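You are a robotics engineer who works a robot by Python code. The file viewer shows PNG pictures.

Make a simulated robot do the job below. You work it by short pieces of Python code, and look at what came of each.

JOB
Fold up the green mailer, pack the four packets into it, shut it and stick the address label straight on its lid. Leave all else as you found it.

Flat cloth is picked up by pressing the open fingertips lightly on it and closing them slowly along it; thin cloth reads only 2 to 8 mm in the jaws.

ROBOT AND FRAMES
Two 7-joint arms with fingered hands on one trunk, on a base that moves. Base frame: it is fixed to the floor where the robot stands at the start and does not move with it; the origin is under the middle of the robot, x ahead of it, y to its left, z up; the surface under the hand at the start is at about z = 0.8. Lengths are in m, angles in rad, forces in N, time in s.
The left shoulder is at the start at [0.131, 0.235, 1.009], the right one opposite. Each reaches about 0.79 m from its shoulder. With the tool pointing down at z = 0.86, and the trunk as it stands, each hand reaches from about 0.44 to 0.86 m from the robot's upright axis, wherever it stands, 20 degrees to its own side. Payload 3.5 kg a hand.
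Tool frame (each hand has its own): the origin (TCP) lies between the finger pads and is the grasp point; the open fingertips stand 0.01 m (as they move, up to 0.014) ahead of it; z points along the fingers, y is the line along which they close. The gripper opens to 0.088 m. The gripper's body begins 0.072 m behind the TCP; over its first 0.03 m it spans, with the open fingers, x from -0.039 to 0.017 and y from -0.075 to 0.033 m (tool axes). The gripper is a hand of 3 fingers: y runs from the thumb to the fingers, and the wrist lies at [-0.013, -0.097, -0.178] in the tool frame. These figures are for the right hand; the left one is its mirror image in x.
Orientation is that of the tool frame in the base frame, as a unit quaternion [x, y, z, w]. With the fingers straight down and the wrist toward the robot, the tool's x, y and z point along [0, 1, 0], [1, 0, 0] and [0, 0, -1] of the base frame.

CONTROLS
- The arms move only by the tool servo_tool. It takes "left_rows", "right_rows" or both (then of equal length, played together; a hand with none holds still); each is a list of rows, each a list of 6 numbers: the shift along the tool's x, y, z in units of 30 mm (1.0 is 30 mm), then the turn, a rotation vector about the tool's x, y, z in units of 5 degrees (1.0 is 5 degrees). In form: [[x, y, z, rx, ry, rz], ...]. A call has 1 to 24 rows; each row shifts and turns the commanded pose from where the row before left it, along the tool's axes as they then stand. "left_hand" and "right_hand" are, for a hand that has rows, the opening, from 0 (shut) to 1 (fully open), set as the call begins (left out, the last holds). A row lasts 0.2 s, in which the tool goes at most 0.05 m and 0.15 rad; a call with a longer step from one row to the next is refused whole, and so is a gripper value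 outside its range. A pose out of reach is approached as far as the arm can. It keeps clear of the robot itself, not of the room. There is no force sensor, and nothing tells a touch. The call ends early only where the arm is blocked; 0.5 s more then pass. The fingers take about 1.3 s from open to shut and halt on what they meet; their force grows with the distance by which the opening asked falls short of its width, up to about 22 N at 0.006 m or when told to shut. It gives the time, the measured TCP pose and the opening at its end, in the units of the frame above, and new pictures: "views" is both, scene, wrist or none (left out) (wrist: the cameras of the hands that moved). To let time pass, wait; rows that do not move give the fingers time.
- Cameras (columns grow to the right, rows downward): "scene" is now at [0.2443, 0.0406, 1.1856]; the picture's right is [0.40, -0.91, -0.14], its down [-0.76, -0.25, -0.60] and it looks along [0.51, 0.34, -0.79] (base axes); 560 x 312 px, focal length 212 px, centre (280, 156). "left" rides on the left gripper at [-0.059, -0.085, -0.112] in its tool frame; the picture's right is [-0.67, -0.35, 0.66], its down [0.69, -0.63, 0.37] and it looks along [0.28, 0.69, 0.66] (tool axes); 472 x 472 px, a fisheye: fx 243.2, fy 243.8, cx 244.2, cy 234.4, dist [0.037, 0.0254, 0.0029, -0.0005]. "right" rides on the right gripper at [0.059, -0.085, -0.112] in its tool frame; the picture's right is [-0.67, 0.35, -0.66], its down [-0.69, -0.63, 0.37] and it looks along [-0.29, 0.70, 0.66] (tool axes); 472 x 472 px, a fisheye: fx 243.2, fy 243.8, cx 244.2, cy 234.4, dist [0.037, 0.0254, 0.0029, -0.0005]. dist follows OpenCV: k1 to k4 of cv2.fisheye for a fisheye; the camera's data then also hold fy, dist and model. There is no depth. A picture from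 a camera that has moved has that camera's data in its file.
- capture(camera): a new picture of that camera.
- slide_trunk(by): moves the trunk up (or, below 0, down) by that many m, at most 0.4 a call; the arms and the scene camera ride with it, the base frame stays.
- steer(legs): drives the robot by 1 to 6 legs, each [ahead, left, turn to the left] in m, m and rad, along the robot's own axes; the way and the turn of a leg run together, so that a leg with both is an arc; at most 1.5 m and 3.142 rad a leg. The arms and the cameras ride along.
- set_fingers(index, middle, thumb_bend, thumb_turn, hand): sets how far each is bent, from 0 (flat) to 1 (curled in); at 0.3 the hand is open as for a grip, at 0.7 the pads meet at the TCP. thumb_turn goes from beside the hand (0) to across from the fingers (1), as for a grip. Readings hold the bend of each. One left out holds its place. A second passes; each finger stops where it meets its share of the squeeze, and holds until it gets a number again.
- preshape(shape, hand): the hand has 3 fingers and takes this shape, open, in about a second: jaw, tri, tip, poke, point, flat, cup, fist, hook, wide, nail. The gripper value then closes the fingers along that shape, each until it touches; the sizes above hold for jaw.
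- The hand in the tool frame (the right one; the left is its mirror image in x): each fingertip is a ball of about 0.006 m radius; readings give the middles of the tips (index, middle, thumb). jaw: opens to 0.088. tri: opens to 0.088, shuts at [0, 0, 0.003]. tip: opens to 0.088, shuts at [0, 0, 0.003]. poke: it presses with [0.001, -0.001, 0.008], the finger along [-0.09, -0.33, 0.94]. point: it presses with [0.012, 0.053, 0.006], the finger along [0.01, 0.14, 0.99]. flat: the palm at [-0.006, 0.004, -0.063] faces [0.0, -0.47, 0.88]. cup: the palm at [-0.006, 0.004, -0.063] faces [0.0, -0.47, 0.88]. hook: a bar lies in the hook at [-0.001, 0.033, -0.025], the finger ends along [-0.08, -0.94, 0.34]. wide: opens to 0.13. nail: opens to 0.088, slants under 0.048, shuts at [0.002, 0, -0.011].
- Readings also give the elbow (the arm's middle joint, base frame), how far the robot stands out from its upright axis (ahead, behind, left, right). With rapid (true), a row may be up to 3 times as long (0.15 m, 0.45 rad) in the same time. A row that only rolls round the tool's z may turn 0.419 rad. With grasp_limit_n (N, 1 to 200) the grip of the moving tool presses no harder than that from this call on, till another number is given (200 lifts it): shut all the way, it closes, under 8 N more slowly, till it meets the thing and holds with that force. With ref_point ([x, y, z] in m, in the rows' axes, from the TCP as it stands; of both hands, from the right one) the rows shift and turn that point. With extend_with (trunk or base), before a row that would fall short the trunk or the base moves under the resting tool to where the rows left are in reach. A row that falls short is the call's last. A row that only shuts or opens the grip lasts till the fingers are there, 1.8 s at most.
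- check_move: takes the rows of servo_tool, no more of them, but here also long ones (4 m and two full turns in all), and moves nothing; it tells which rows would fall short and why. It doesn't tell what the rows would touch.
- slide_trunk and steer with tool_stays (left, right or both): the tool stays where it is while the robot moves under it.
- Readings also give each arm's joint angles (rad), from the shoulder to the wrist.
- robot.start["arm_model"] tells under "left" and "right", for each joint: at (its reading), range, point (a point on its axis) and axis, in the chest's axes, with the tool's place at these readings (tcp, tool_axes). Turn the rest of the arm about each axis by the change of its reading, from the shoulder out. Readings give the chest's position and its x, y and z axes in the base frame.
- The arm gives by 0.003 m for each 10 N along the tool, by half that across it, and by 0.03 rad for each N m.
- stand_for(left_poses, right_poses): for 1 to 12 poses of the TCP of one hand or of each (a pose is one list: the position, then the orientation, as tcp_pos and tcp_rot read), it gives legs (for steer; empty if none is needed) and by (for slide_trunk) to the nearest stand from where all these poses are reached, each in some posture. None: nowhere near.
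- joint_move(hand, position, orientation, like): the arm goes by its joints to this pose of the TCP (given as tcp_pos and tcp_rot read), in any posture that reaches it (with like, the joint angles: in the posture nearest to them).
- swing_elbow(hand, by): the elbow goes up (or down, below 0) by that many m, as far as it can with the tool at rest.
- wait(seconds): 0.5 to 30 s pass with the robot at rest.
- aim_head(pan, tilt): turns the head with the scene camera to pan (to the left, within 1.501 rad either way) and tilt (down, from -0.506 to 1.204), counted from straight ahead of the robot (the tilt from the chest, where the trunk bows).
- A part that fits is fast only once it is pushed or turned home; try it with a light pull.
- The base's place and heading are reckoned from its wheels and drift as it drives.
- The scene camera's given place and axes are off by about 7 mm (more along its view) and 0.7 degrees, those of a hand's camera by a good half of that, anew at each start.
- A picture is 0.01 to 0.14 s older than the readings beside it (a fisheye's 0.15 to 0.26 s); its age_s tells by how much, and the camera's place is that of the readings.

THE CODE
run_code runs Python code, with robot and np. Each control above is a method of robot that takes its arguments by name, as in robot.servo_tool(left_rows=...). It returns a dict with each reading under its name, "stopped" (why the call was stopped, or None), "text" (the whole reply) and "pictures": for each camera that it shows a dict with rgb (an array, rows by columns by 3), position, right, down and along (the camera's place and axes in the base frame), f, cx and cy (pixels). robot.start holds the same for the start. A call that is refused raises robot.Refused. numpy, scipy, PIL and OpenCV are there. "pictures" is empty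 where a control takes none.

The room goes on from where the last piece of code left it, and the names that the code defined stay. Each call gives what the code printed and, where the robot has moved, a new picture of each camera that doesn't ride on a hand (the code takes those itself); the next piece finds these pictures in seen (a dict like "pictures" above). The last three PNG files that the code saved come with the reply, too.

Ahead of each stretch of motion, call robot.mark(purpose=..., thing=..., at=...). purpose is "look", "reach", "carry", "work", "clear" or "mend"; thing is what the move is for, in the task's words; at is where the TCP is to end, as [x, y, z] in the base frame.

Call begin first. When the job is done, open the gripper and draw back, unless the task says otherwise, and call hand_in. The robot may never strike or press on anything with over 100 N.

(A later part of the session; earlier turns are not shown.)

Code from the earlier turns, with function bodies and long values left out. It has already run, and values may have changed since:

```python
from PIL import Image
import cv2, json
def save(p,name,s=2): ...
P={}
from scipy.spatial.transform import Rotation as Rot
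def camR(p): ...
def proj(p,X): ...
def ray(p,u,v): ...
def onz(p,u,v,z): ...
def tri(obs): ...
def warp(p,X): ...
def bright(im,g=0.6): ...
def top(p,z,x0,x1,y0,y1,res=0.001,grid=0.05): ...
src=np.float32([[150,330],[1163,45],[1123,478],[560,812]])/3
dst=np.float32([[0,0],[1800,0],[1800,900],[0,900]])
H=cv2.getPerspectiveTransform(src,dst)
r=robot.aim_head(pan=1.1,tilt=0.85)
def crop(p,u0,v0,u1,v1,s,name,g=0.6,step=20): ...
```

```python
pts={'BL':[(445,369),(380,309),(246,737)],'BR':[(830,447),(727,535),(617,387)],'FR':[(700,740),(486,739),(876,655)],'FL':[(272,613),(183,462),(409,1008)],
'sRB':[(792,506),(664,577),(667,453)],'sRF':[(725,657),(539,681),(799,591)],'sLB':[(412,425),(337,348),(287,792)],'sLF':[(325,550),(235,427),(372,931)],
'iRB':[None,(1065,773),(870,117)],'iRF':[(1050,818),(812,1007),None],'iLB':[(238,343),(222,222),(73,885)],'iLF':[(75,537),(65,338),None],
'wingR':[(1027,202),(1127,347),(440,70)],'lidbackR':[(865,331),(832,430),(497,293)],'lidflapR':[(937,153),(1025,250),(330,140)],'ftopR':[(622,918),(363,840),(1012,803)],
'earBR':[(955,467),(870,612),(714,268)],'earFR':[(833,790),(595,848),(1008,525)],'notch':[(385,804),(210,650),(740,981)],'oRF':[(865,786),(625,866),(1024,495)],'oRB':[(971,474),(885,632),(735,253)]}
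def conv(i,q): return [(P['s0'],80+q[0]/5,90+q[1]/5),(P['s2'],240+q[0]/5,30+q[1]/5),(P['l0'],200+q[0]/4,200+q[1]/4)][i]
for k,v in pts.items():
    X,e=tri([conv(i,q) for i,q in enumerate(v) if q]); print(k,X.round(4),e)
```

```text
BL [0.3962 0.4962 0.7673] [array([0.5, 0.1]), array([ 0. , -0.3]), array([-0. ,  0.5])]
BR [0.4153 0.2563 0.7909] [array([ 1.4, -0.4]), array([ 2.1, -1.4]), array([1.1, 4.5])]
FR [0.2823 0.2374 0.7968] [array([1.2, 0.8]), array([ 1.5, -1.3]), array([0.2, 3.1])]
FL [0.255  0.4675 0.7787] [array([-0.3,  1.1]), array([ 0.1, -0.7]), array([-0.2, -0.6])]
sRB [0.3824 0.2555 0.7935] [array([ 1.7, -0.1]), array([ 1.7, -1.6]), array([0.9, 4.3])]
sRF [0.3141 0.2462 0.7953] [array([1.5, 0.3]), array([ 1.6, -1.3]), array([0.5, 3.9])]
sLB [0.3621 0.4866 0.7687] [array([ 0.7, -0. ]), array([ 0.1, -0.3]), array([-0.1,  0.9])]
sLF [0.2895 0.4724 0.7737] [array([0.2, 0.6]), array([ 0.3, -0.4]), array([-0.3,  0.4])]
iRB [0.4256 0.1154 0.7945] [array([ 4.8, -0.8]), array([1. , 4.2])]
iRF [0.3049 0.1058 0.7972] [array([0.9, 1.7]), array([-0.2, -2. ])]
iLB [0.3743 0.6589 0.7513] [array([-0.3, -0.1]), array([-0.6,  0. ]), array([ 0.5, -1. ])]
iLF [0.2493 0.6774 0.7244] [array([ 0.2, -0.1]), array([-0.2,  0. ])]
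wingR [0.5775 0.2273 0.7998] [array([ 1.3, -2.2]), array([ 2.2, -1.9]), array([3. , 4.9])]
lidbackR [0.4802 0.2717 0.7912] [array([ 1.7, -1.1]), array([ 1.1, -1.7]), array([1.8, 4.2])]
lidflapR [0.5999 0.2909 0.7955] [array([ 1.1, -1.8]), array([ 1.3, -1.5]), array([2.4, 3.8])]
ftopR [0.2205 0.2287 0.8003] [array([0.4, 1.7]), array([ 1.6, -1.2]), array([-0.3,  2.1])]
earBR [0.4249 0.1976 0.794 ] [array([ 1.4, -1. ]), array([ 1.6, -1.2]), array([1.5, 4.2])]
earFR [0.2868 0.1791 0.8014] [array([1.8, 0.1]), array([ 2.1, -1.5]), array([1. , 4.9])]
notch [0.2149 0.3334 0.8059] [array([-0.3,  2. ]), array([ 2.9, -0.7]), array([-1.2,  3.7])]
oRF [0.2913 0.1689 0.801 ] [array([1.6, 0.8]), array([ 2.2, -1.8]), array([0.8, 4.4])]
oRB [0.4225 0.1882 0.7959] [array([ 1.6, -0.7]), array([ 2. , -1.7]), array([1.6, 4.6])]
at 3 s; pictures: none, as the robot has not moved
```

```python
print('sheet TL',tri([(P['s0'],306,91.3),(P['s1'],1.5,74.5),(P['l0'],396,62)]))
print('sheet BL',tri([(P['s0'],302,290),(P['s1'],183,276),(P['s2'],400,271)]))
print('sheet TR',onz(P['r0'],343,345,1.03))
print('sheet BR',tri([(P['s1'],376,161),(P['r0'],201,430)]))
AM=robot.start['arm_model']
def fk_chest(h,q):
    m=AM[h]; R=np.eye(3); t=np.zeros(3); pts=[]; axs=[]
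    for i in range(7):
        a=np.array(m['axis'][i]); a/=np.linalg.norm(a); p=np.array(m['point'][i])
        pts.append(R@p+t); axs.append(R@a)
        Ri=Rot.from_rotvec(a*(q[i]-m['at'][i])).as_matrix(); ti=p-Ri@p
        t=R@ti+t; R=R@Ri
    return R@np.array(m['tcp'])+t, R@np.array(m['tool_axes']).T, np.array(pts),np.array(axs)
def fk(h,q,cp,cR):
    p,R,pts,axs=fk_chest(h,q); return cp+cR@p,cR@R,pts@cR.T+cp,axs@cR.T
S=robot.start
cp=np.array(S['chest position']); cR=np.array(S['chest axes']).T
for h in ['left','right']:
    p,R,pts_,axs=fk(h,S[h+'_joint angles'],cp,cR); print(p.round(4),R.round(3),pts_.round(3),axs.round(2))
print([m for m in dir(robot) if not m.startswith('_')])
```

```text
sheet TL (array([0.40852128, 0.09940136, 1.06197636]), [array([ 4.8, -5.1]), array([-11.9,  -8.6]), array([10.1, 14.2])])
sheet BL (array([0.2648476 , 0.06785738, 0.79860186]), [array([1.9, 1.2]), array([0.6, 2.7]), array([ 0.5, -4. ])])
sheet TR [ 0.54319906 -0.36844201  1.03      ]
sheet BR (array([ 0.36793564, -0.37384316,  0.75764201]), [array([ 1.9, -0.4]), array([-1.7, -1.4])])
[0.3815 0.2602 1.0597] [[ 0.002  1.     0.003]
 [ 1.    -0.002  0.   ]
 [ 0.     0.003 -1.   ]] [[0.104 0.172 0.997]
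 [0.129 0.233 1.008]
 [0.142 0.32  1.032]
 [0.188 0.512 1.11 ]
 [0.229 0.445 1.165]
 [0.284 0.273 1.237]
 [0.317 0.273 1.193]] [[-0.1  -0.96 -0.28]
 [ 0.31 -0.3   0.9 ]
 [-0.14 -0.95 -0.26]
 [ 0.83  0.03 -0.56]
 [-0.29  0.88 -0.37]
 [-0.97  0.2  -0.11]
 [-0.6   0.    0.8 ]]
[ 0.4504 -0.124   1.0983] [[ 0.     1.     0.004]
 [ 1.    -0.    -0.001]
 [-0.001  0.004 -1.   ]] [[ 0.104 -0.174  0.997]
 [ 0.127 -0.231  1.024]
 [ 0.179 -0.29   1.069]
 [ 0.31  -0.407  1.189]
 [ 0.337 -0.325  1.23 ]
 [ 0.353 -0.137  1.276]
 [ 0.386 -0.137  1.232]] [[ 0.1  -0.96  0.28]
 [ 0.51 -0.19 -0.84]
 [ 0.57 -0.66  0.5 ]
 [-0.72 -0.1   0.68]
 [ 0.08  0.97  0.23]
 [ 0.9   0.43  0.06]
 [ 0.6  -0.   -0.8 ]]
['Refused', 'start']
at 3 s; pictures: none, as the robot has not moved
```

```python
from scipy.optimize import least_squares
R0=np.array([[0,1,0],[1,0,0],[0,0,-1.]])
def Rz(a): return Rot.from_euler('z',a,degrees=True).as_matrix()
def Ry(a): return Rot.from_euler('y',a,degrees=True).as_matrix()
def Rx(a): return Rot.from_euler('x',a,degrees=True).as_matrix()
def rodr(a,t):
    K=np.array([[0,-a[2],a[1]],[a[2],0,-a[0]],[-a[1],a[0],0]]); return np.eye(3)+np.sin(t)*K+(1-np.cos(t))*K@K
_A={h:np.array([np.array(a)/np.linalg.norm(a) for a in AM[h]['axis']]) for h in AM}
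_P={h:np.array(AM[h]['point']) for h in AM}
def fk_chest(h,q):
    m=AM[h]; R=np.eye(3); t=np.zeros(3); pts=[]; axs=[]
    for i in range(7):
        a=_A[h][i]; p=_P[h][i]
        pts.append(R@p+t); axs.append(R@a)
        Ri=rodr(a,q[i]-m['at'][i]); t=R@(p-Ri@p)+t; R=R@Ri
    return R@np.array(m['tcp'])+t, R@np.array(m['tool_axes']).T, np.array(pts),np.array(axs)
def ik(h,p,R,cp,cR,q0,it=60,cen=0.05):
    rg=np.array(AM[h]['range']); q=np.array(q0,float); mid=rg.mean(1); hw=(rg[:,1]-rg[:,0])/2
    for k in range(it):
        pp,RR,pts,axs=fk(h,q,cp,cR)
        e=np.r_[p-pp,0.3*Rot.from_matrix(R@RR.T).as_rotvec()]
        J=np.vstack([np.cross(axs,pp-pts).T,0.3*axs.T])
        Ji=J.T@np.linalg.inv(J@J.T+1e-4*np.eye(6))
        g=-((q-mid)/hw)**5*cen*(k<it-8)
        dq=Ji@e+(np.eye(7)-Ji@J)@g*5
        n=np.abs(dq).max(); dq*=min(1,0.3/max(n,1e-9))
        q=np.clip(q+dq,rg[:,0]+0.02,rg[:,1]-0.02)
    pp,RR,pts,axs=fk(h,q,cp,cR)
    return q,np.linalg.norm(p-pp)+0.3*np.linalg.norm(Rot.from_matrix(R@RR.T).as_rotvec()),np.minimum(q-rg[:,0],rg[:,1]-q).min(),pts
q0=S['right_joint angles']
for cz,bow,cx in [(1.008,19,0.07),(1.11,10,0.03),(1.21,0,0.0),(1.3,0,0)]:
  for dist in [0.42,0.52]:
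    s=''
    for pitch in [0,30,-30]:
      s+=' | '
      for yaw in [-90,-60,-30,0,30,60,90,120,150]:
        R=Rz(yaw)@Ry(-pitch)@R0
        q,e,m,pp=ik('right',np.array([dist,-0.1,0.83]),R,np.array([cx,0,cz]),Ry(bow),q0,it=40)
        s+=(' %.1f'%m if e<0.003 else '  - ')
    print(cz,dist,s)
```

```text
1.008 0.42  |   -  0.0  -   -   -  0.1 0.3 0.4 0.1 |   -   -   -   -   -   -  0.3 0.1  -  |  0.0 0.1 0.3 0.3 0.3 0.4 0.4 0.4 0.4
1.008 0.52  |   -  0.0 0.2 0.3 0.3 0.5 0.7 0.3  -  |   -   -   -  0.1 0.1 0.3 0.6 0.1  -  |  0.0 0.3 0.7 0.7 0.7 0.7 0.7 0.6 0.5
1.11 0.42  |   -   -   -  0.2 0.2 0.3 0.5 0.6 0.3 |   -   -   -  0.1 0.1 0.3 0.6 0.2  -  |   -  0.1 0.5 0.5 0.6 0.6 0.6 0.6 0.6
1.11 0.52  |   -   -  0.3 0.5 0.6 0.7 0.8 0.5 0.3 |   -   -  0.3 0.4 0.4 0.7 0.6 0.2  -  |  0.0 0.4 0.9 1.0 1.0 1.0 0.9 0.9 0.8
1.21 0.42  |   -   -  0.5 0.5 0.5 0.6 0.8 0.7 0.5 |   -   -   -  0.5 0.5 0.7 0.8 0.4  -  |   -  0.2 0.7 0.8 0.9 0.9 0.9 0.9 0.9
1.21 0.52  |   -  0.0 0.7 0.9 0.9 1.1 0.9 0.7  -  |   -   -  0.6 0.8 0.8 1.1 0.8  -   -  |  0.1 0.5 0.9 0.9 0.9 0.8 0.8 0.8 0.8
1.3 0.42  |   -  0.1 0.7 0.8 0.8 0.9 1.0 0.9 0.7 |   -   -  0.6 0.8 0.8 1.0 1.0  -   -  |   -  0.3 0.9 1.0 0.9 0.9 0.9 0.9 0.9
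1.3 0.52  |   -  0.3 0.7 0.9 1.0 1.0 0.7  -   -  |   -   -  0.5 0.8 1.0 1.0  -   -   -  |  0.2 0.7 0.7 0.7 0.7 0.6 0.6 0.6 0.6
at 3 s; pictures: none, as the robot has not moved
```

```python
print('leg foot',onz(P['s2'],310,211,0.0),'base corners',onz(P['s2'],313,260,0.25),onz(P['s2'],345,263,0.25),onz(P['s1'],287,268,0.25),onz(P['s1'],205,305,0.25))
robot.mark(purpose='look',thing='packets and address label',at=[0.4557,-0.1231,1.30])
r=robot.slide_trunk(by=0.2); print(r['text'])
r=robot.aim_head(pan=-0.05,tilt=0.8)
P['s3']=r['pictures']['scene']; LOG=[('s3',r)]
P['l3']=robot.capture(camera='left')['pictures']['left']
P['r3']=robot.capture(camera='right')['pictures']['right']
Image.fromarray(bright(P['s3']['rgb'])).resize((1680,936),Image.BICUBIC).save('a.png')
Image.fromarray(bright(np.hstack([P['l3']['rgb'],P['r3']['rgb']]))).resize((1888,944),Image.BICUBIC).save('b.png')
```

```text
leg foot [0.21296575 0.4940236  0.        ] base corners [0.11180572 0.23261469 0.25      ] [0.21177373 0.1625792  0.25      ] [ 0.21201527 -0.16127344  0.25      ] [0.1987355  0.15222229 0.25      ]
t: 6.5
left_tcp_pos: [0.3878, 0.2621, 1.2557]
left_tcp_rot: [0.707, 0.707, 0.001, 0.0]
left_gripper_width: 0.0877
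left_shape: jaw
left_bend: [0.3, 0.3, 0.3, 0.97]
left_fingertips: [[-0.0054, 0.0486, 0.0025], [0.0089, 0.0498, 0.0029], [0.0009, -0.0499, 0.0017]]
left_joint angles: [1.515, 1.627, -0.735, 2.232, 2.229, -1.89, 1.637]
left_elbow: [0.1513, 0.5053, 1.332]
right_tcp_pos: [0.4554, -0.121, 1.294]
right_tcp_rot: [0.708, 0.707, 0.0, 0.001]
right_gripper_width: 0.0874
right_shape: jaw
right_bend: [0.3, 0.3, 0.3, 0.97]
right_fingertips: [[0.0056, 0.0492, 0.0022], [-0.0088, 0.0504, 0.0033], [0.0003, -0.05, 0.0013]]
right_joint angles: [2.171, 1.152, -1.414, 1.885, 2.161, -1.756, 1.763]
right_elbow: [0.2361, -0.3896, 1.4253]
trunk travel left (down, up): [-0.3, 0.155]
robot x, y, heading: [0.0001, -0.0015, 0.003]
stands out: [0.52, 0.23, 0.571, 0.455]
chest position: [-0.0086, 0.0008, 1.2251]
chest axes: [[0.9978, 0.0, -0.0667], [0.0, 1.0, -0.0006], [0.0667, 0.0006, 0.9978]]
head pan, tilt: [1.1, 0.85]
at 8 s; pictures: scene, a.png, b.png
```

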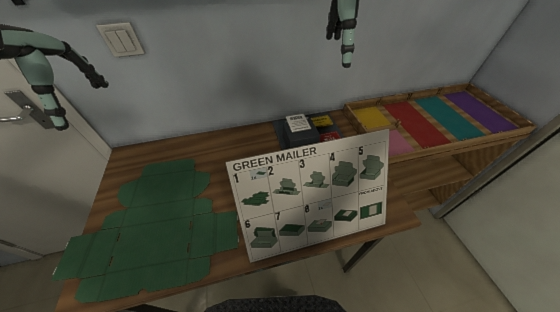

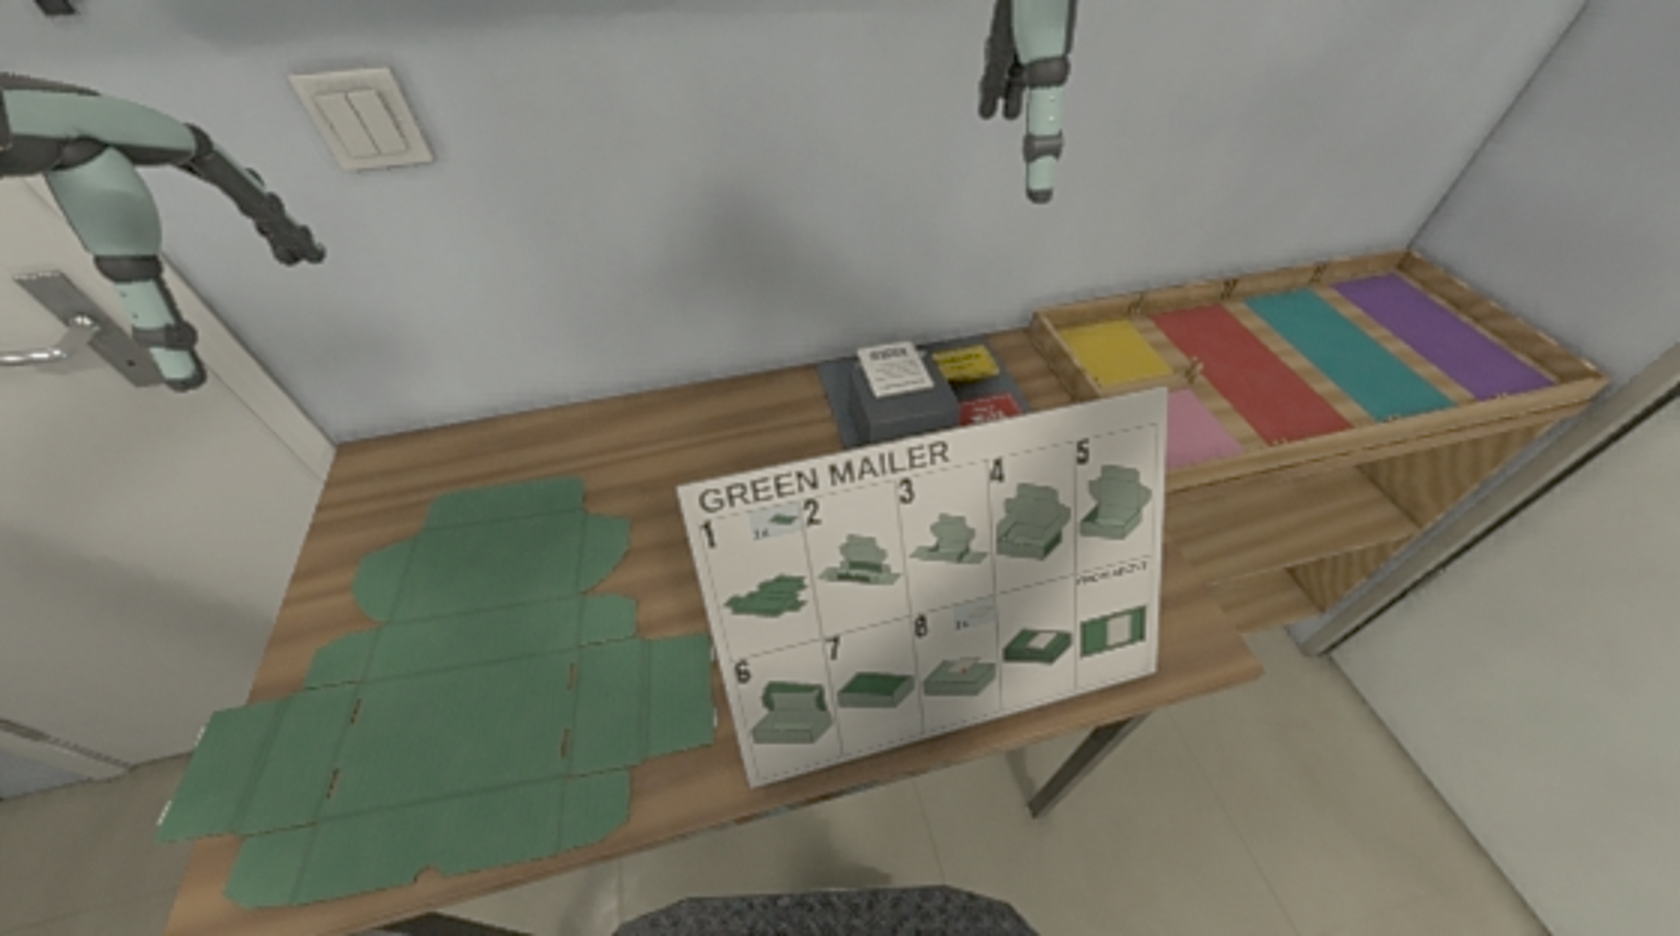

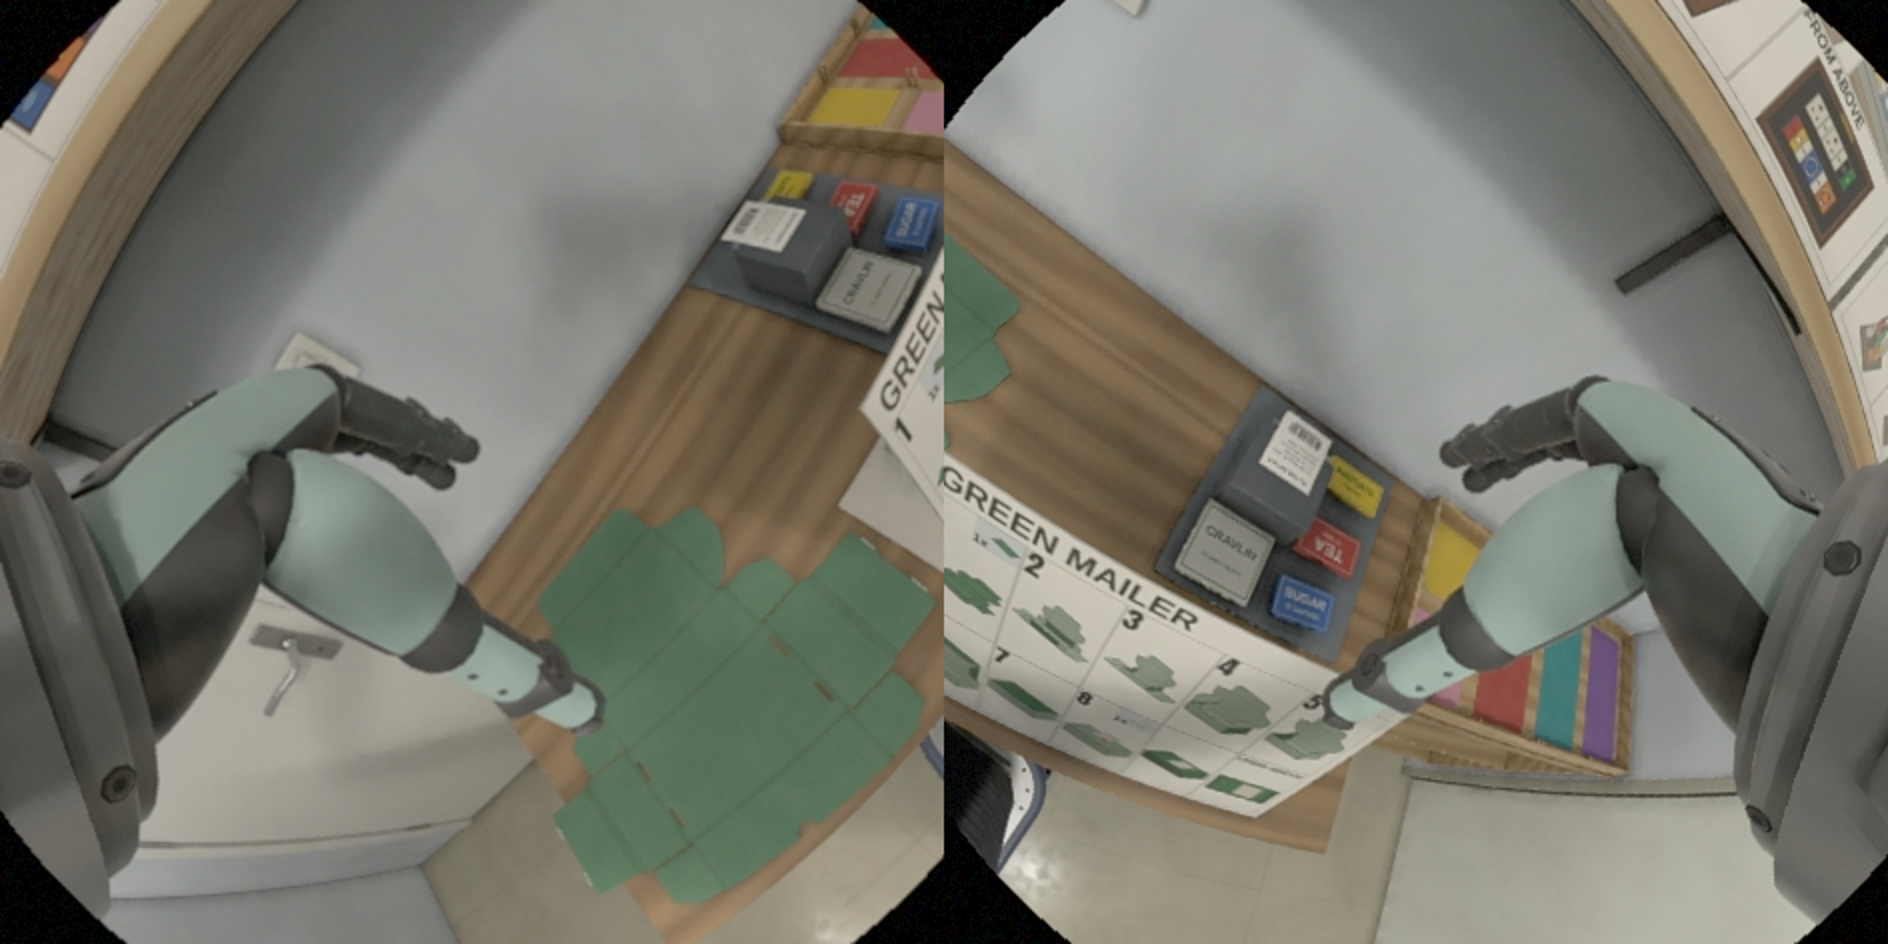

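```python
crop(P['s3'],40,140,280,312,5,'a.png')
crop(P['l3'],250,230,472,472,5,'b.png');
```

```text
at 8 s; pictures: a.png, b.png
```

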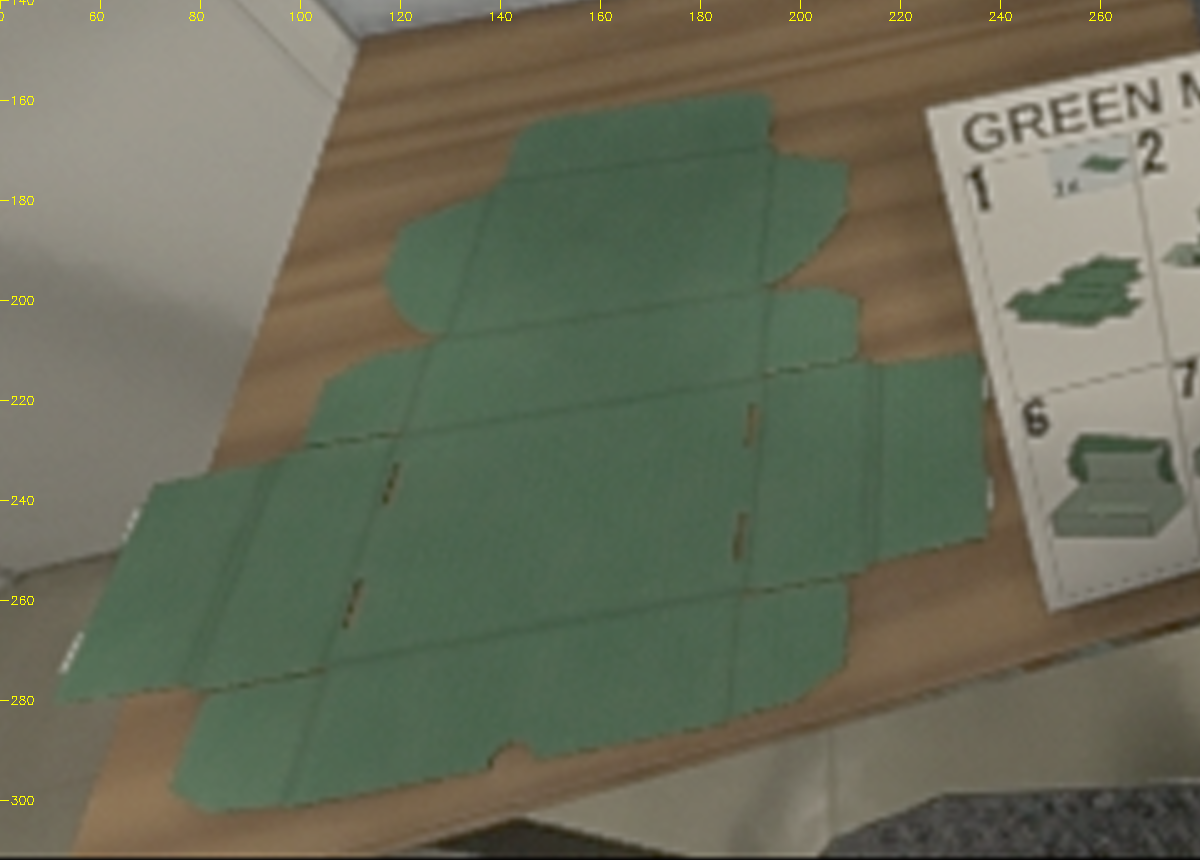

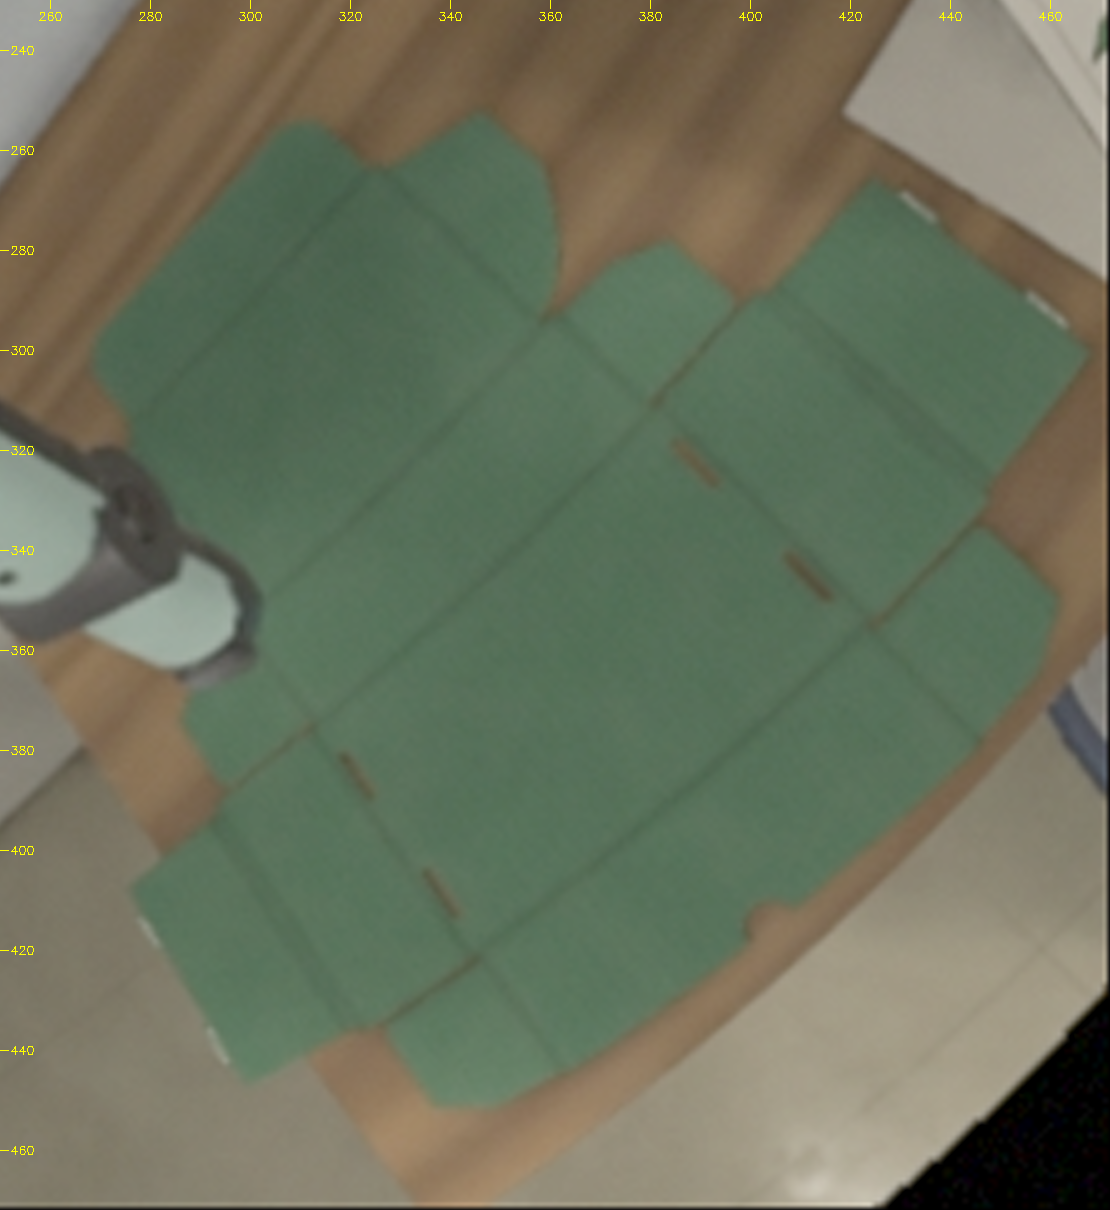

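```python
CAL={'scene':np.zeros(6),'left':np.zeros(6),'right':np.zeros(6)}
CAMOF=lambda k:{'s':'scene','l':'left','r':'right'}[k[0]]
def calp(p,c):
    R=camR(p).T; R2=R@Rot.from_rotvec(c[3:]).as_matrix(); q=dict(p)
    q['position']=p['position']+R@c[:3]; q['right'],q['down'],q['along']=R2.T; return q
def C(k): return calp(P[k],CAL[CAMOF(k)])
OBS=[]
for k,v in pts.items():
    for i,q in enumerate(v):
        if q: _,u,w=conv(i,q); OBS.append((['s0','s2','l0'][i],k,u,w,0.5))
s3={'BL':(402,433),'BR':(762,376),'FR':(741,595),'FL':(327,669),'sRB':(751,425),'sRF':(740,537),'sLB':(391,483),'sLF':(353,604),'iRF':(990,539),'iLB':(152,485),'iLF':(56,702),'wingR':(848,160),'lidbackR':(763,287),'lidflapR':(773,148),'ftopR':(727,719),'earBR':(858,360),'earFR':(846,579),'notch':(514,742),'oRF':(868,573),'oRB':(872,361),'tabBL':(360,41),'shTL':(925,108),'shBL':(1052,612),'ftopL':(290,805)}
for k,q in s3.items(): OBS.append(('s3',k,40+q[0]/5,140+q[1]/5,0.5))
l3={'BL':(316,726),'BR':(651,406),'FR':(872,628),'FL':(481,958),'sRB':(695,462),'sRF':(807,576),'sLB':(357,776),'sLF':(442,893),'iRB':(874,178),'iRF':(1094,352),'iLB':(129,888),'iLF':(249,1086),'wingR':(481,110),'lidbackR':(542,321),'lidflapR':(375,167),'ftopR':(983,742),'earBR':(737,301),'earFR':(980,522),'notch':(764,903),'oRF':(991,499),'oRB':(755,293),'ftopL':(568,1072),'plate':(842,114)}
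for k,q in l3.items(): OBS.append(('l3',k,250+q[0]/5,230+q[1]/5,0.5))
OBS+= [('l0','plate',200+831/4,200+48/4,0.5),('s2','plate',240+1176/5,30+748/5,0.5),('s0','shTL',305.5,90.8,0.7),('s1','shTL',1,74,1),('l0','shTL',395.5,62,0.7),('l3','shTL',429.5,204,0.7),
('s0','shBL',301.8,290,0.7),('s1','shBL',183,276,0.7),('s2','shBL',399.5,271,0.7),('s0','ftopL',80+178/5,90+758/5,0.7),('s2','ftopL',240+90/5,30+538/5,0.7),
('s1','shBR',375.8,160.5,0.7),('r0','shBR',201,430,1),('s3','shBR',385.5,223.5,0.7),('r3','shBR',(1257-944)/2,816/2,1),('s3','shTR',389,128.7,0.7),('r0','shTR',343,345,0.8),
('s1','tabFR',416.5,150.5,0.7),('s3','tabFR',421,225.5,0.7),('r0','tabFR',242.5,448,1),('r3','tabFR',(1326-944)/2,853/2,1),('s0','tabFL',72.5,246.5,0.7),('s2','tabBL',373,8,1),
('r0','wingR',44,95,1),('r3','wingR',(1019-944)/2,303/2,1),('r0','matBL',193,154,1),('r3','matBL',(1263-944)/2,385/2,1),('l3','matBL',693/2,286/2,1),('l0','matBL',627/2,191/2,1),('s3','matBL',817/3,364/3,0.8),('s0','matBL',1198/3,235/3,0.8)]
KNOWN=[] # (pic, X world, u, v, sigma)
def tipw(r,h,i): return np.array(r[h+'_tcp_pos'])+Rot.from_quat(r[h+'_tcp_rot']).apply(r[h+'_fingertips'][i])
for k,h in [('l0','left'),('r0','right'),('s0','left'),('s2','left'),('s1','right')]:
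    print(k,[proj(P[k],tipw(S,h,i)).round(1) for i in range(3)])
r3=LOG[0][1]
for h in ['left','right']: print('s3',[proj(P['s3'],tipw(r3,h,i)).round(1) for i in range(3)])
a=crop(P['l0'],200,200,260,260,8,None,step=10);b=crop(P['l0'],260,320,320,380,8,None,step=10);c=crop(P['r0'],235,200,295,260,8,None,step=10);d=crop(P['r0'],175,320,235,380,8,None,step=10)
e=crop(P['s3'],70,50,130,110,8,None,step=10);f=crop(P['s3'],30,90,90,150,8,None,step=10);g=crop(P['s3'],315,15,375,75,8,None,step=10);hh=crop(P['s0'],160,40,220,100,8,None,step=10)
Image.fromarray(np.vstack([np.hstack([a,b,c,d]),np.hstack([e,f,g,hh])])).save('a.png')
```

```text
l0 [array([231.9, 226.7]), array([219.7, 238.8]), array([284. , 351.3])]
r0 [array([256. , 226.3]), array([267.6, 238.8]), array([202.6, 350.4])]
s0 [array([201.3,  61.7]), array([193.5,  60.5]), array([142. , 110.2])]
s2 [array([433.9, -27. ]), array([422.9, -29.2]), array([350.5,  19.7])]
s1 [array([266. , -57.1]), array([279.5, -55.8]), array([310.8,  -5.2])]
s3 [array([102.5,  74.8]), array([93.6, 74.8]), array([ 58.3, 114.7])]
s3 [array([334. ,  27.2]), array([342.1,  27.5]), array([353.1,  52.9])]
at 8 s; pictures: a.png
```

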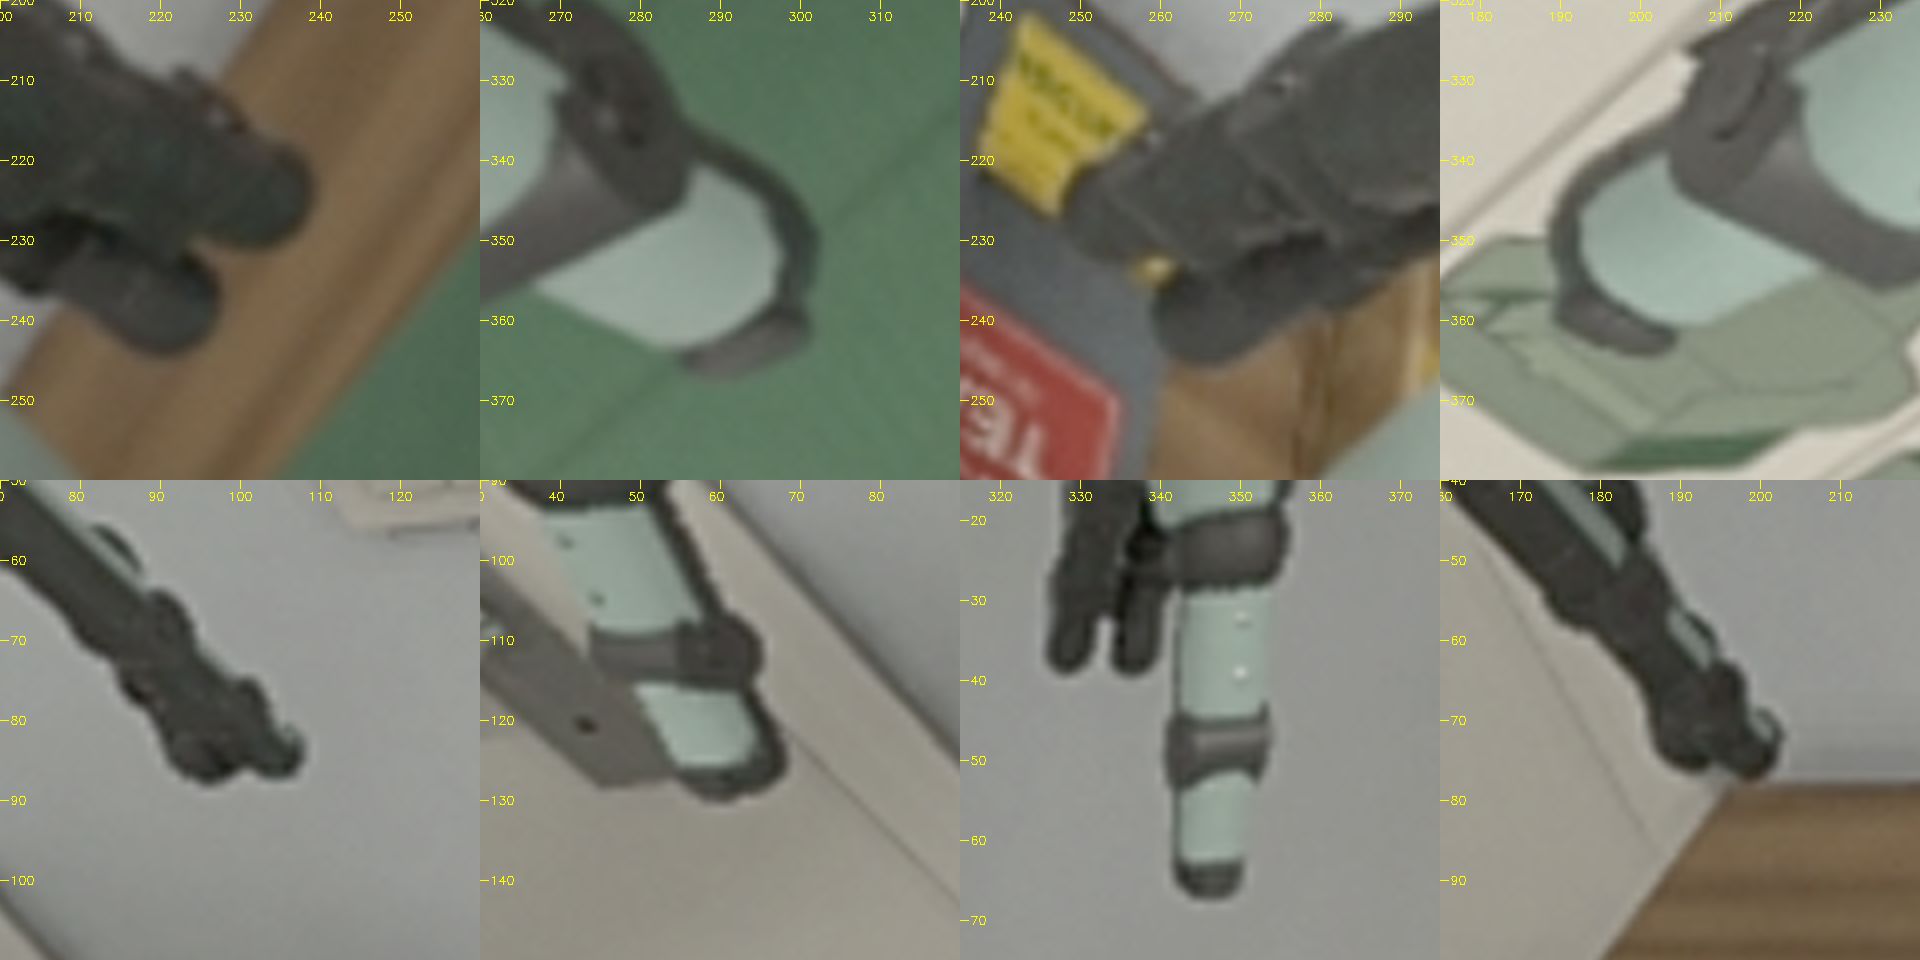

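```python
KNOWN=[]
for k,r_,h,L in [('l0',S,'left',[(232,224.3,1),(220.3,237.5,1),(288.5,351.5,2.5)]),('r0',S,'right',[(254.5,226,1),(266.3,239,1),(202,350,2.5)]),
 ('s3',r3,'left',[(104.5,84,.8),(95.5,84.3,.8),(60.5,123,1.5)]),('s3',r3,'right',[(328.3,36,.7),(336.5,36.3,.7),(346,62,1.5)]),('s0',S,'left',[(198.8,73,1),(191,72,1),(140.6,122,1.5)]),('s2',S,'left',[None,None,(339.4,34.4,2)]),('s1',S,'right',[None,None,(296.5,19,2)])]:
    for i,q in enumerate(L):
        if q: KNOWN.append((k,tipw(r_,h,i),*q))
FLAT=['BL','BR','FR','FL','sRB','sRF','sLB','sLF']
def BA(verbose=True):
    names=sorted({o[1] for o in OBS if sum(1 for p in OBS if p[1]==o[1])>1}); idx={n:i for i,n in enumerate(names)}
    X0=np.array([tri([(C(o[0]),o[2],o[3]) for o in OBS if o[1]==n])[0] for n in names])
    keys=sorted({o[0] for o in OBS}|{o[0] for o in KNOWN})
    G={k:[o for o in OBS if o[0]==k and o[1] in idx] for k in keys}; K={k:[o for o in KNOWN if o[0]==k] for k in keys}
    cams=['scene','left','right']
    sig=np.r_[.007,.007,.012,[.012]*3,[.004]*3,[.007]*3,[.004]*3,[.007]*3]
    nk=len(keys)
    def res(x):
        c={n:x[6*i:6*i+6] for i,n in enumerate(cams)}; J=x[18:18+6*nk].reshape(-1,6); X=x[18+6*nk:].reshape(-1,3); out=[x[:18]/sig,(J/np.r_[[.0005]*3,[.0015]*3]).ravel()]
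        for j,k in enumerate(keys):
            p=calp(P[k],c[CAMOF(k)]+J[j])
            if G[k]:
                a=np.array([o[2:] for o in G[k]]); out.append(((proj(p,X[[idx[o[1]] for o in G[k]]])-a[:,:2])/a[:,2:]).ravel())
            if K[k]:
                a=np.array([o[2:] for o in K[k]]); out.append(((proj(p,np.array([o[1] for o in K[k]]))-a[:,:2])/a[:,2:]).ravel())
        z=X[[idx[n] for n in FLAT],2]; out.append((z-z.mean())/0.0003)
        return np.concatenate(out)
    x0=np.r_[np.concatenate([CAL[n] for n in cams]),np.zeros(6*nk),X0.ravel()]
    s=least_squares(res,x0,loss='soft_l1',x_scale=0.003)
    for i,n in enumerate(cams): CAL[n]=s.x[6*i:6*i+6].copy(); print(n,(CAL[n][:3]*1000).round(1),np.degrees(CAL[n][3:]).round(2))
    print('rms',np.sqrt((s.fun**2).mean()),np.abs(s.fun).max())
    return dict(zip(names,s.x[18+6*nk:].reshape(-1,3)))
XX=BA()
for k,v in XX.items(): print(k,v.round(4))
```

```text
scene [11.2 -9.5 -9.1] [ 0.18 -0.6   0.1 ]
left [-0.9  2.5  4.9] [0.32 0.06 0.14]
right [ 1.6 -0.9 -0.9] [-0.4  -0.34 -0.57]
rms 2.577565752385923 35.419382443728864
BL [0.393  0.4697 0.8025]
BR [0.4204 0.2545 0.8024]
FL [0.2619 0.4526 0.8025]
FR [0.2895 0.2378 0.8024]
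earBR [0.4323 0.1974 0.7985]
earFR [0.2948 0.1799 0.803 ]
ftopL [0.201  0.4426 0.8019]
ftopR [0.2278 0.2299 0.8038]
iLB [0.3692 0.6079 0.7992]
iLF [0.253  0.5902 0.8003]
iRB [0.4293 0.1176 0.804 ]
iRF [0.3144 0.1024 0.804 ]
lidbackR [0.4857 0.2702 0.8002]
lidflapR [0.6048 0.289  0.8038]
matBL [ 0.8478 -0.0072  0.8134]
notch [0.2234 0.3315 0.8154]
oRB [0.4301 0.1884 0.7998]
oRF [0.2991 0.1699 0.8005]
plate [0.4608 0.1064 0.8022]
sLB [0.3619 0.4625 0.8025]
sLF [0.2948 0.4534 0.8024]
sRB [0.3887 0.2545 0.8024]
sRF [0.3214 0.246  0.8024]
shBL [0.2725 0.064  0.8029]
shBR [ 0.363  -0.3474  0.806 ]
shTL [0.4202 0.0981 1.0645]
shTR [ 0.5124 -0.315   1.063 ]
tabBL [0.736  0.6568 0.7973]
tabFR [ 0.3599 -0.4618  0.8007]
wingR [0.5896 0.2288 0.8006]
at 8 s; pictures: none, as the robot has not moved
```

```python
for o in OBS:
    if o[1] in XX:
        e=proj(C(o[0]),XX[o[1]])-o[2:4]
        if np.abs(e).max()>1.5: print(o[:2],e.round(1))
for o in KNOWN: print(o[0],(proj(C(o[0]),o[1])-o[2:4]).round(1))
p=robot.capture(camera='scene')['pictures']['scene']
print(p['position']-P['s3']['position'],p['along']-P['s3']['along'],cv2.phaseCorrelate(p['rgb'][...,1].astype(float),P['s3']['rgb'][...,1].astype(float)))
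```

```text
('s2', 'notch') [2.4 0.6]
('l0', 'notch') [-1.2  2.2]
('s3', 'tabFR') [ 0.5 -1.9]
('r0', 'tabFR') [-1.8  0.3]
('r0', 'wingR') [-5.1 35.4]
('r3', 'wingR') [-0.2 33.4]
l0 [0.5 0.2]
l0 [-0.3 -0.5]
l0 [-1.  1.]
r0 [ 0.9 -0. ]
r0 [ 0.6 -0.6]
r0 [-1.7 -1.2]
s3 [-0.3  0.6]
s3 [0.2 0.4]
s3 [1.2 1.9]
s3 [0.  0.4]
s3 [-0.2  0.3]
s3 [-0.7  1.1]
s0 [-0.8  0.1]
s0 [-0.4 -0.2]
s0 [-0.1 -0.3]
s2 [-0.   0.1]
s1 [ 0.9 -3.2]
[0. 0. 0.] [0. 0. 0.] ((-0.0005758012304113436, -0.003843539554821973), 0.9925295126257948)
at 8 s; pictures: none, as the robot has not moved
```

```python
OBS=[o for o in OBS if not(o[1]=='notch' or (o[1]=='wingR' and o[0][0]=='r'))]
XX=BA()
print({k:v.round(4).tolist() for k,v in XX.items()})
def tpose(r,h): return np.array(r[h+'_tcp_pos']),Rot.from_quat(r[h+'_tcp_rot']).as_matrix()
def toolview(p,r,h,x=0.0,res=0.0004):
    t,R=tpose(r,h)
    zs=np.arange(-0.2,0.02,res); ys=np.arange(-0.12,0.10,res)
    Z,Y=np.meshgrid(zs,ys,indexing='ij'); X=np.stack([np.full_like(Z,x),Y,Z],-1)@R.T+t
    im=bright(warp(p,X)).copy()
    for z in np.arange(-0.2,0.021,0.02):
        cv2.putText(im,'%d'%round(z*1000),(0,int((z+0.2)/res)+4),0,0.35,(255,255,0),1)
        for y in np.arange(-0.12,0.101,0.02): cv2.drawMarker(im,(int((y+0.12)/res),int((z+0.2)/res)),(255,255,0),cv2.MARKER_CROSS,5,1)
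    for y in np.arange(-0.1,0.101,0.02): cv2.putText(im,'%d'%round(y*1000),(int((y+0.12)/res)-8,10),0,0.35,(255,255,0),1)
    return im
Image.fromarray(np.hstack([toolview(C('s0'),S,'left',-0.003),toolview(C('l0'),S,'left',-0.003)])).save('a.png')
Image.fromarray(top(C('s2'),0.802,0.1,0.75,0.0,0.7,res=0.0006)).save('t0.png')
```

```text
scene [11.2 -9.6 -9.1] [ 0.15 -0.63  0.11]
left [-0.7  2.4  5.1] [0.26 0.07 0.15]
right [ 1.1 -1.6 -0.8] [-0.54 -0.02 -0.  ]
rms 0.4900287814780229 2.667078544489365
{'BL': [0.3925, 0.4694, 0.803], 'BR': [0.42, 0.2545, 0.8029], 'FL': [0.2616, 0.4524, 0.803], 'FR': [0.2893, 0.2378, 0.8029], 'earBR': [0.4319, 0.1975, 0.7988], 'earFR': [0.2946, 0.18, 0.8034], 'ftopL': [0.2007, 0.4424, 0.8024], 'ftopR': [0.2275, 0.2299, 0.8043], 'iLB': [0.3687, 0.6074, 0.7998], 'iLF': [0.2526, 0.59, 0.8009], 'iRB': [0.429, 0.1178, 0.8042], 'iRF': [0.3141, 0.1025, 0.8042], 'lidbackR': [0.4852, 0.2702, 0.8005], 'lidflapR': [0.6042, 0.2891, 0.8039], 'matBL': [0.8578, -0.0089, 0.8071], 'oRB': [0.4297, 0.1885, 0.8001], 'oRF': [0.2989, 0.17, 0.8009], 'plate': [0.4605, 0.1066, 0.8023], 'sLB': [0.3615, 0.4622, 0.8029], 'sLF': [0.2944, 0.4532, 0.8029], 'sRB': [0.3883, 0.2545, 0.8029], 'sRF': [0.321, 0.246, 0.8029], 'shBL': [0.2722, 0.0642, 0.8034], 'shBR': [0.3629, -0.3467, 0.8053], 'shTL': [0.4201, 0.0982, 1.0645], 'shTR': [0.51, -0.3135, 1.064], 'tabBL': [0.7361, 0.6575, 0.7968], 'tabFR': [0.3589, -0.4592, 0.802], 'wingR': [0.5877, 0.2286, 0.8018]}
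at 8 s; pictures: a.png, t0.png
```

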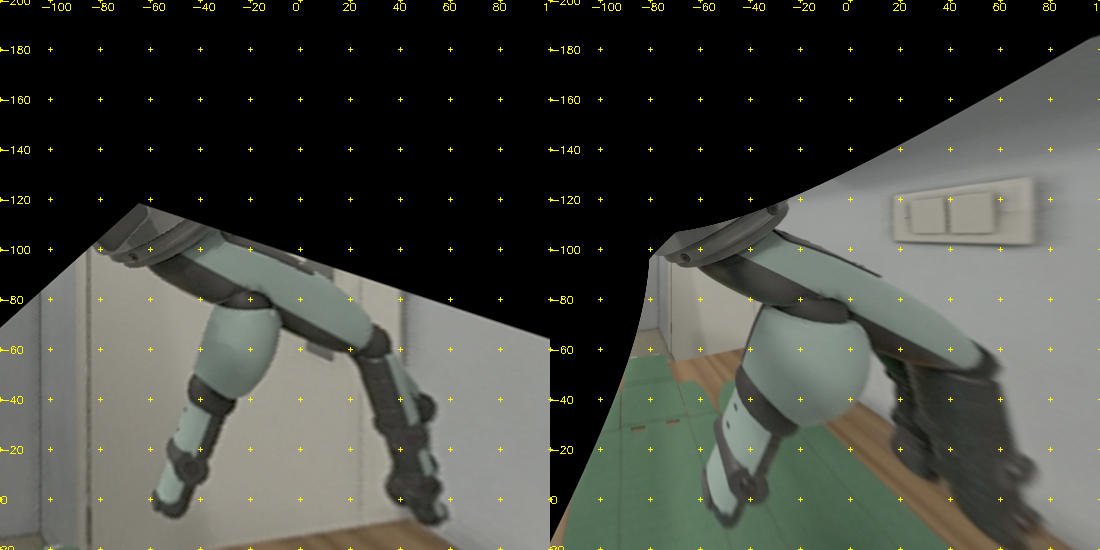

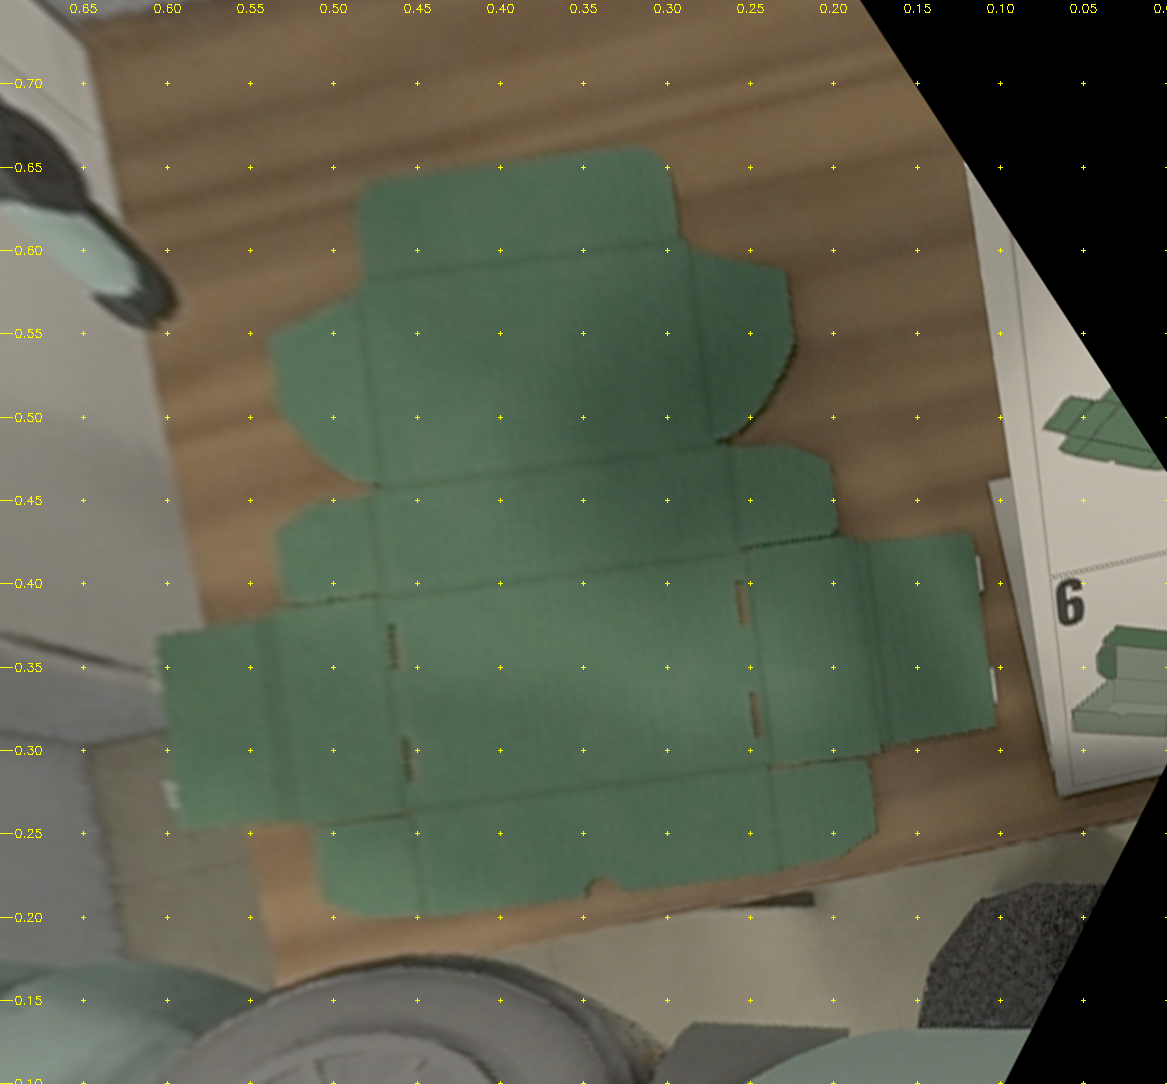

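```python
def T4(R=np.eye(3),t=(0,0,0)):
    M=np.eye(4); M[:3,:3]=R; M[:3,3]=t; return M
def ap(M,X): return np.asarray(X,float)@M[:3,:3].T+M[:3,3]
BOX=dict(x=0.3409,y=0.3535,z=0.802,h=7.3)
def BM(b=None):
    b=b or BOX; return T4(Rz(b['h']),(b['x'],b['y'],b['z']))
def boxview(p,z=0,x0=-0.15,x1=0.33,y0=-0.27,y1=0.27,res=0.0005,M=None):
    xs=np.arange(x1,x0,-res); ys=np.arange(y1,y0,-res)
    X=np.stack(list(np.meshgrid(xs,ys,indexing='ij'))+[np.full((len(xs),len(ys)),z)],-1)
    im=bright(warp(p,ap(BM() if M is None else M,X))).copy()
    return im
def gridon(im,x0,x1,y0,y1,res,g=0.02):
    for x in np.arange(np.ceil(x0/g)*g,x1,g):
        i=int(round((x1-x)/res)); cv2.putText(im,'%d'%round(x*1000),(0,i+4),0,0.35,(255,255,0),1)
        for y in np.arange(np.ceil(y0/g)*g,y1,g): cv2.circle(im,(int(round((y1-y)/res)),i),1,(255,255,0),-1)
    for y in np.arange(np.ceil(y0/g)*g,y1,g): cv2.putText(im,'%d'%round(y*1000),(int(round((y1-y)/res))-10,10),0,0.35,(255,255,0),1)
    return im
a=boxview(C('s2'),res=0.0004).astype(float); b=boxview(C('s3'),res=0.0004).astype(float); c=boxview(C('s0'),res=0.0004).astype(float)
im=np.clip(((a+b+c)/3-60)*2.2,0,255).astype(np.uint8)
Image.fromarray(gridon(im,-0.15,0.33,-0.27,0.27,0.0004)).save('a.png')
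```

```text
at 8 s; pictures: a.png
```

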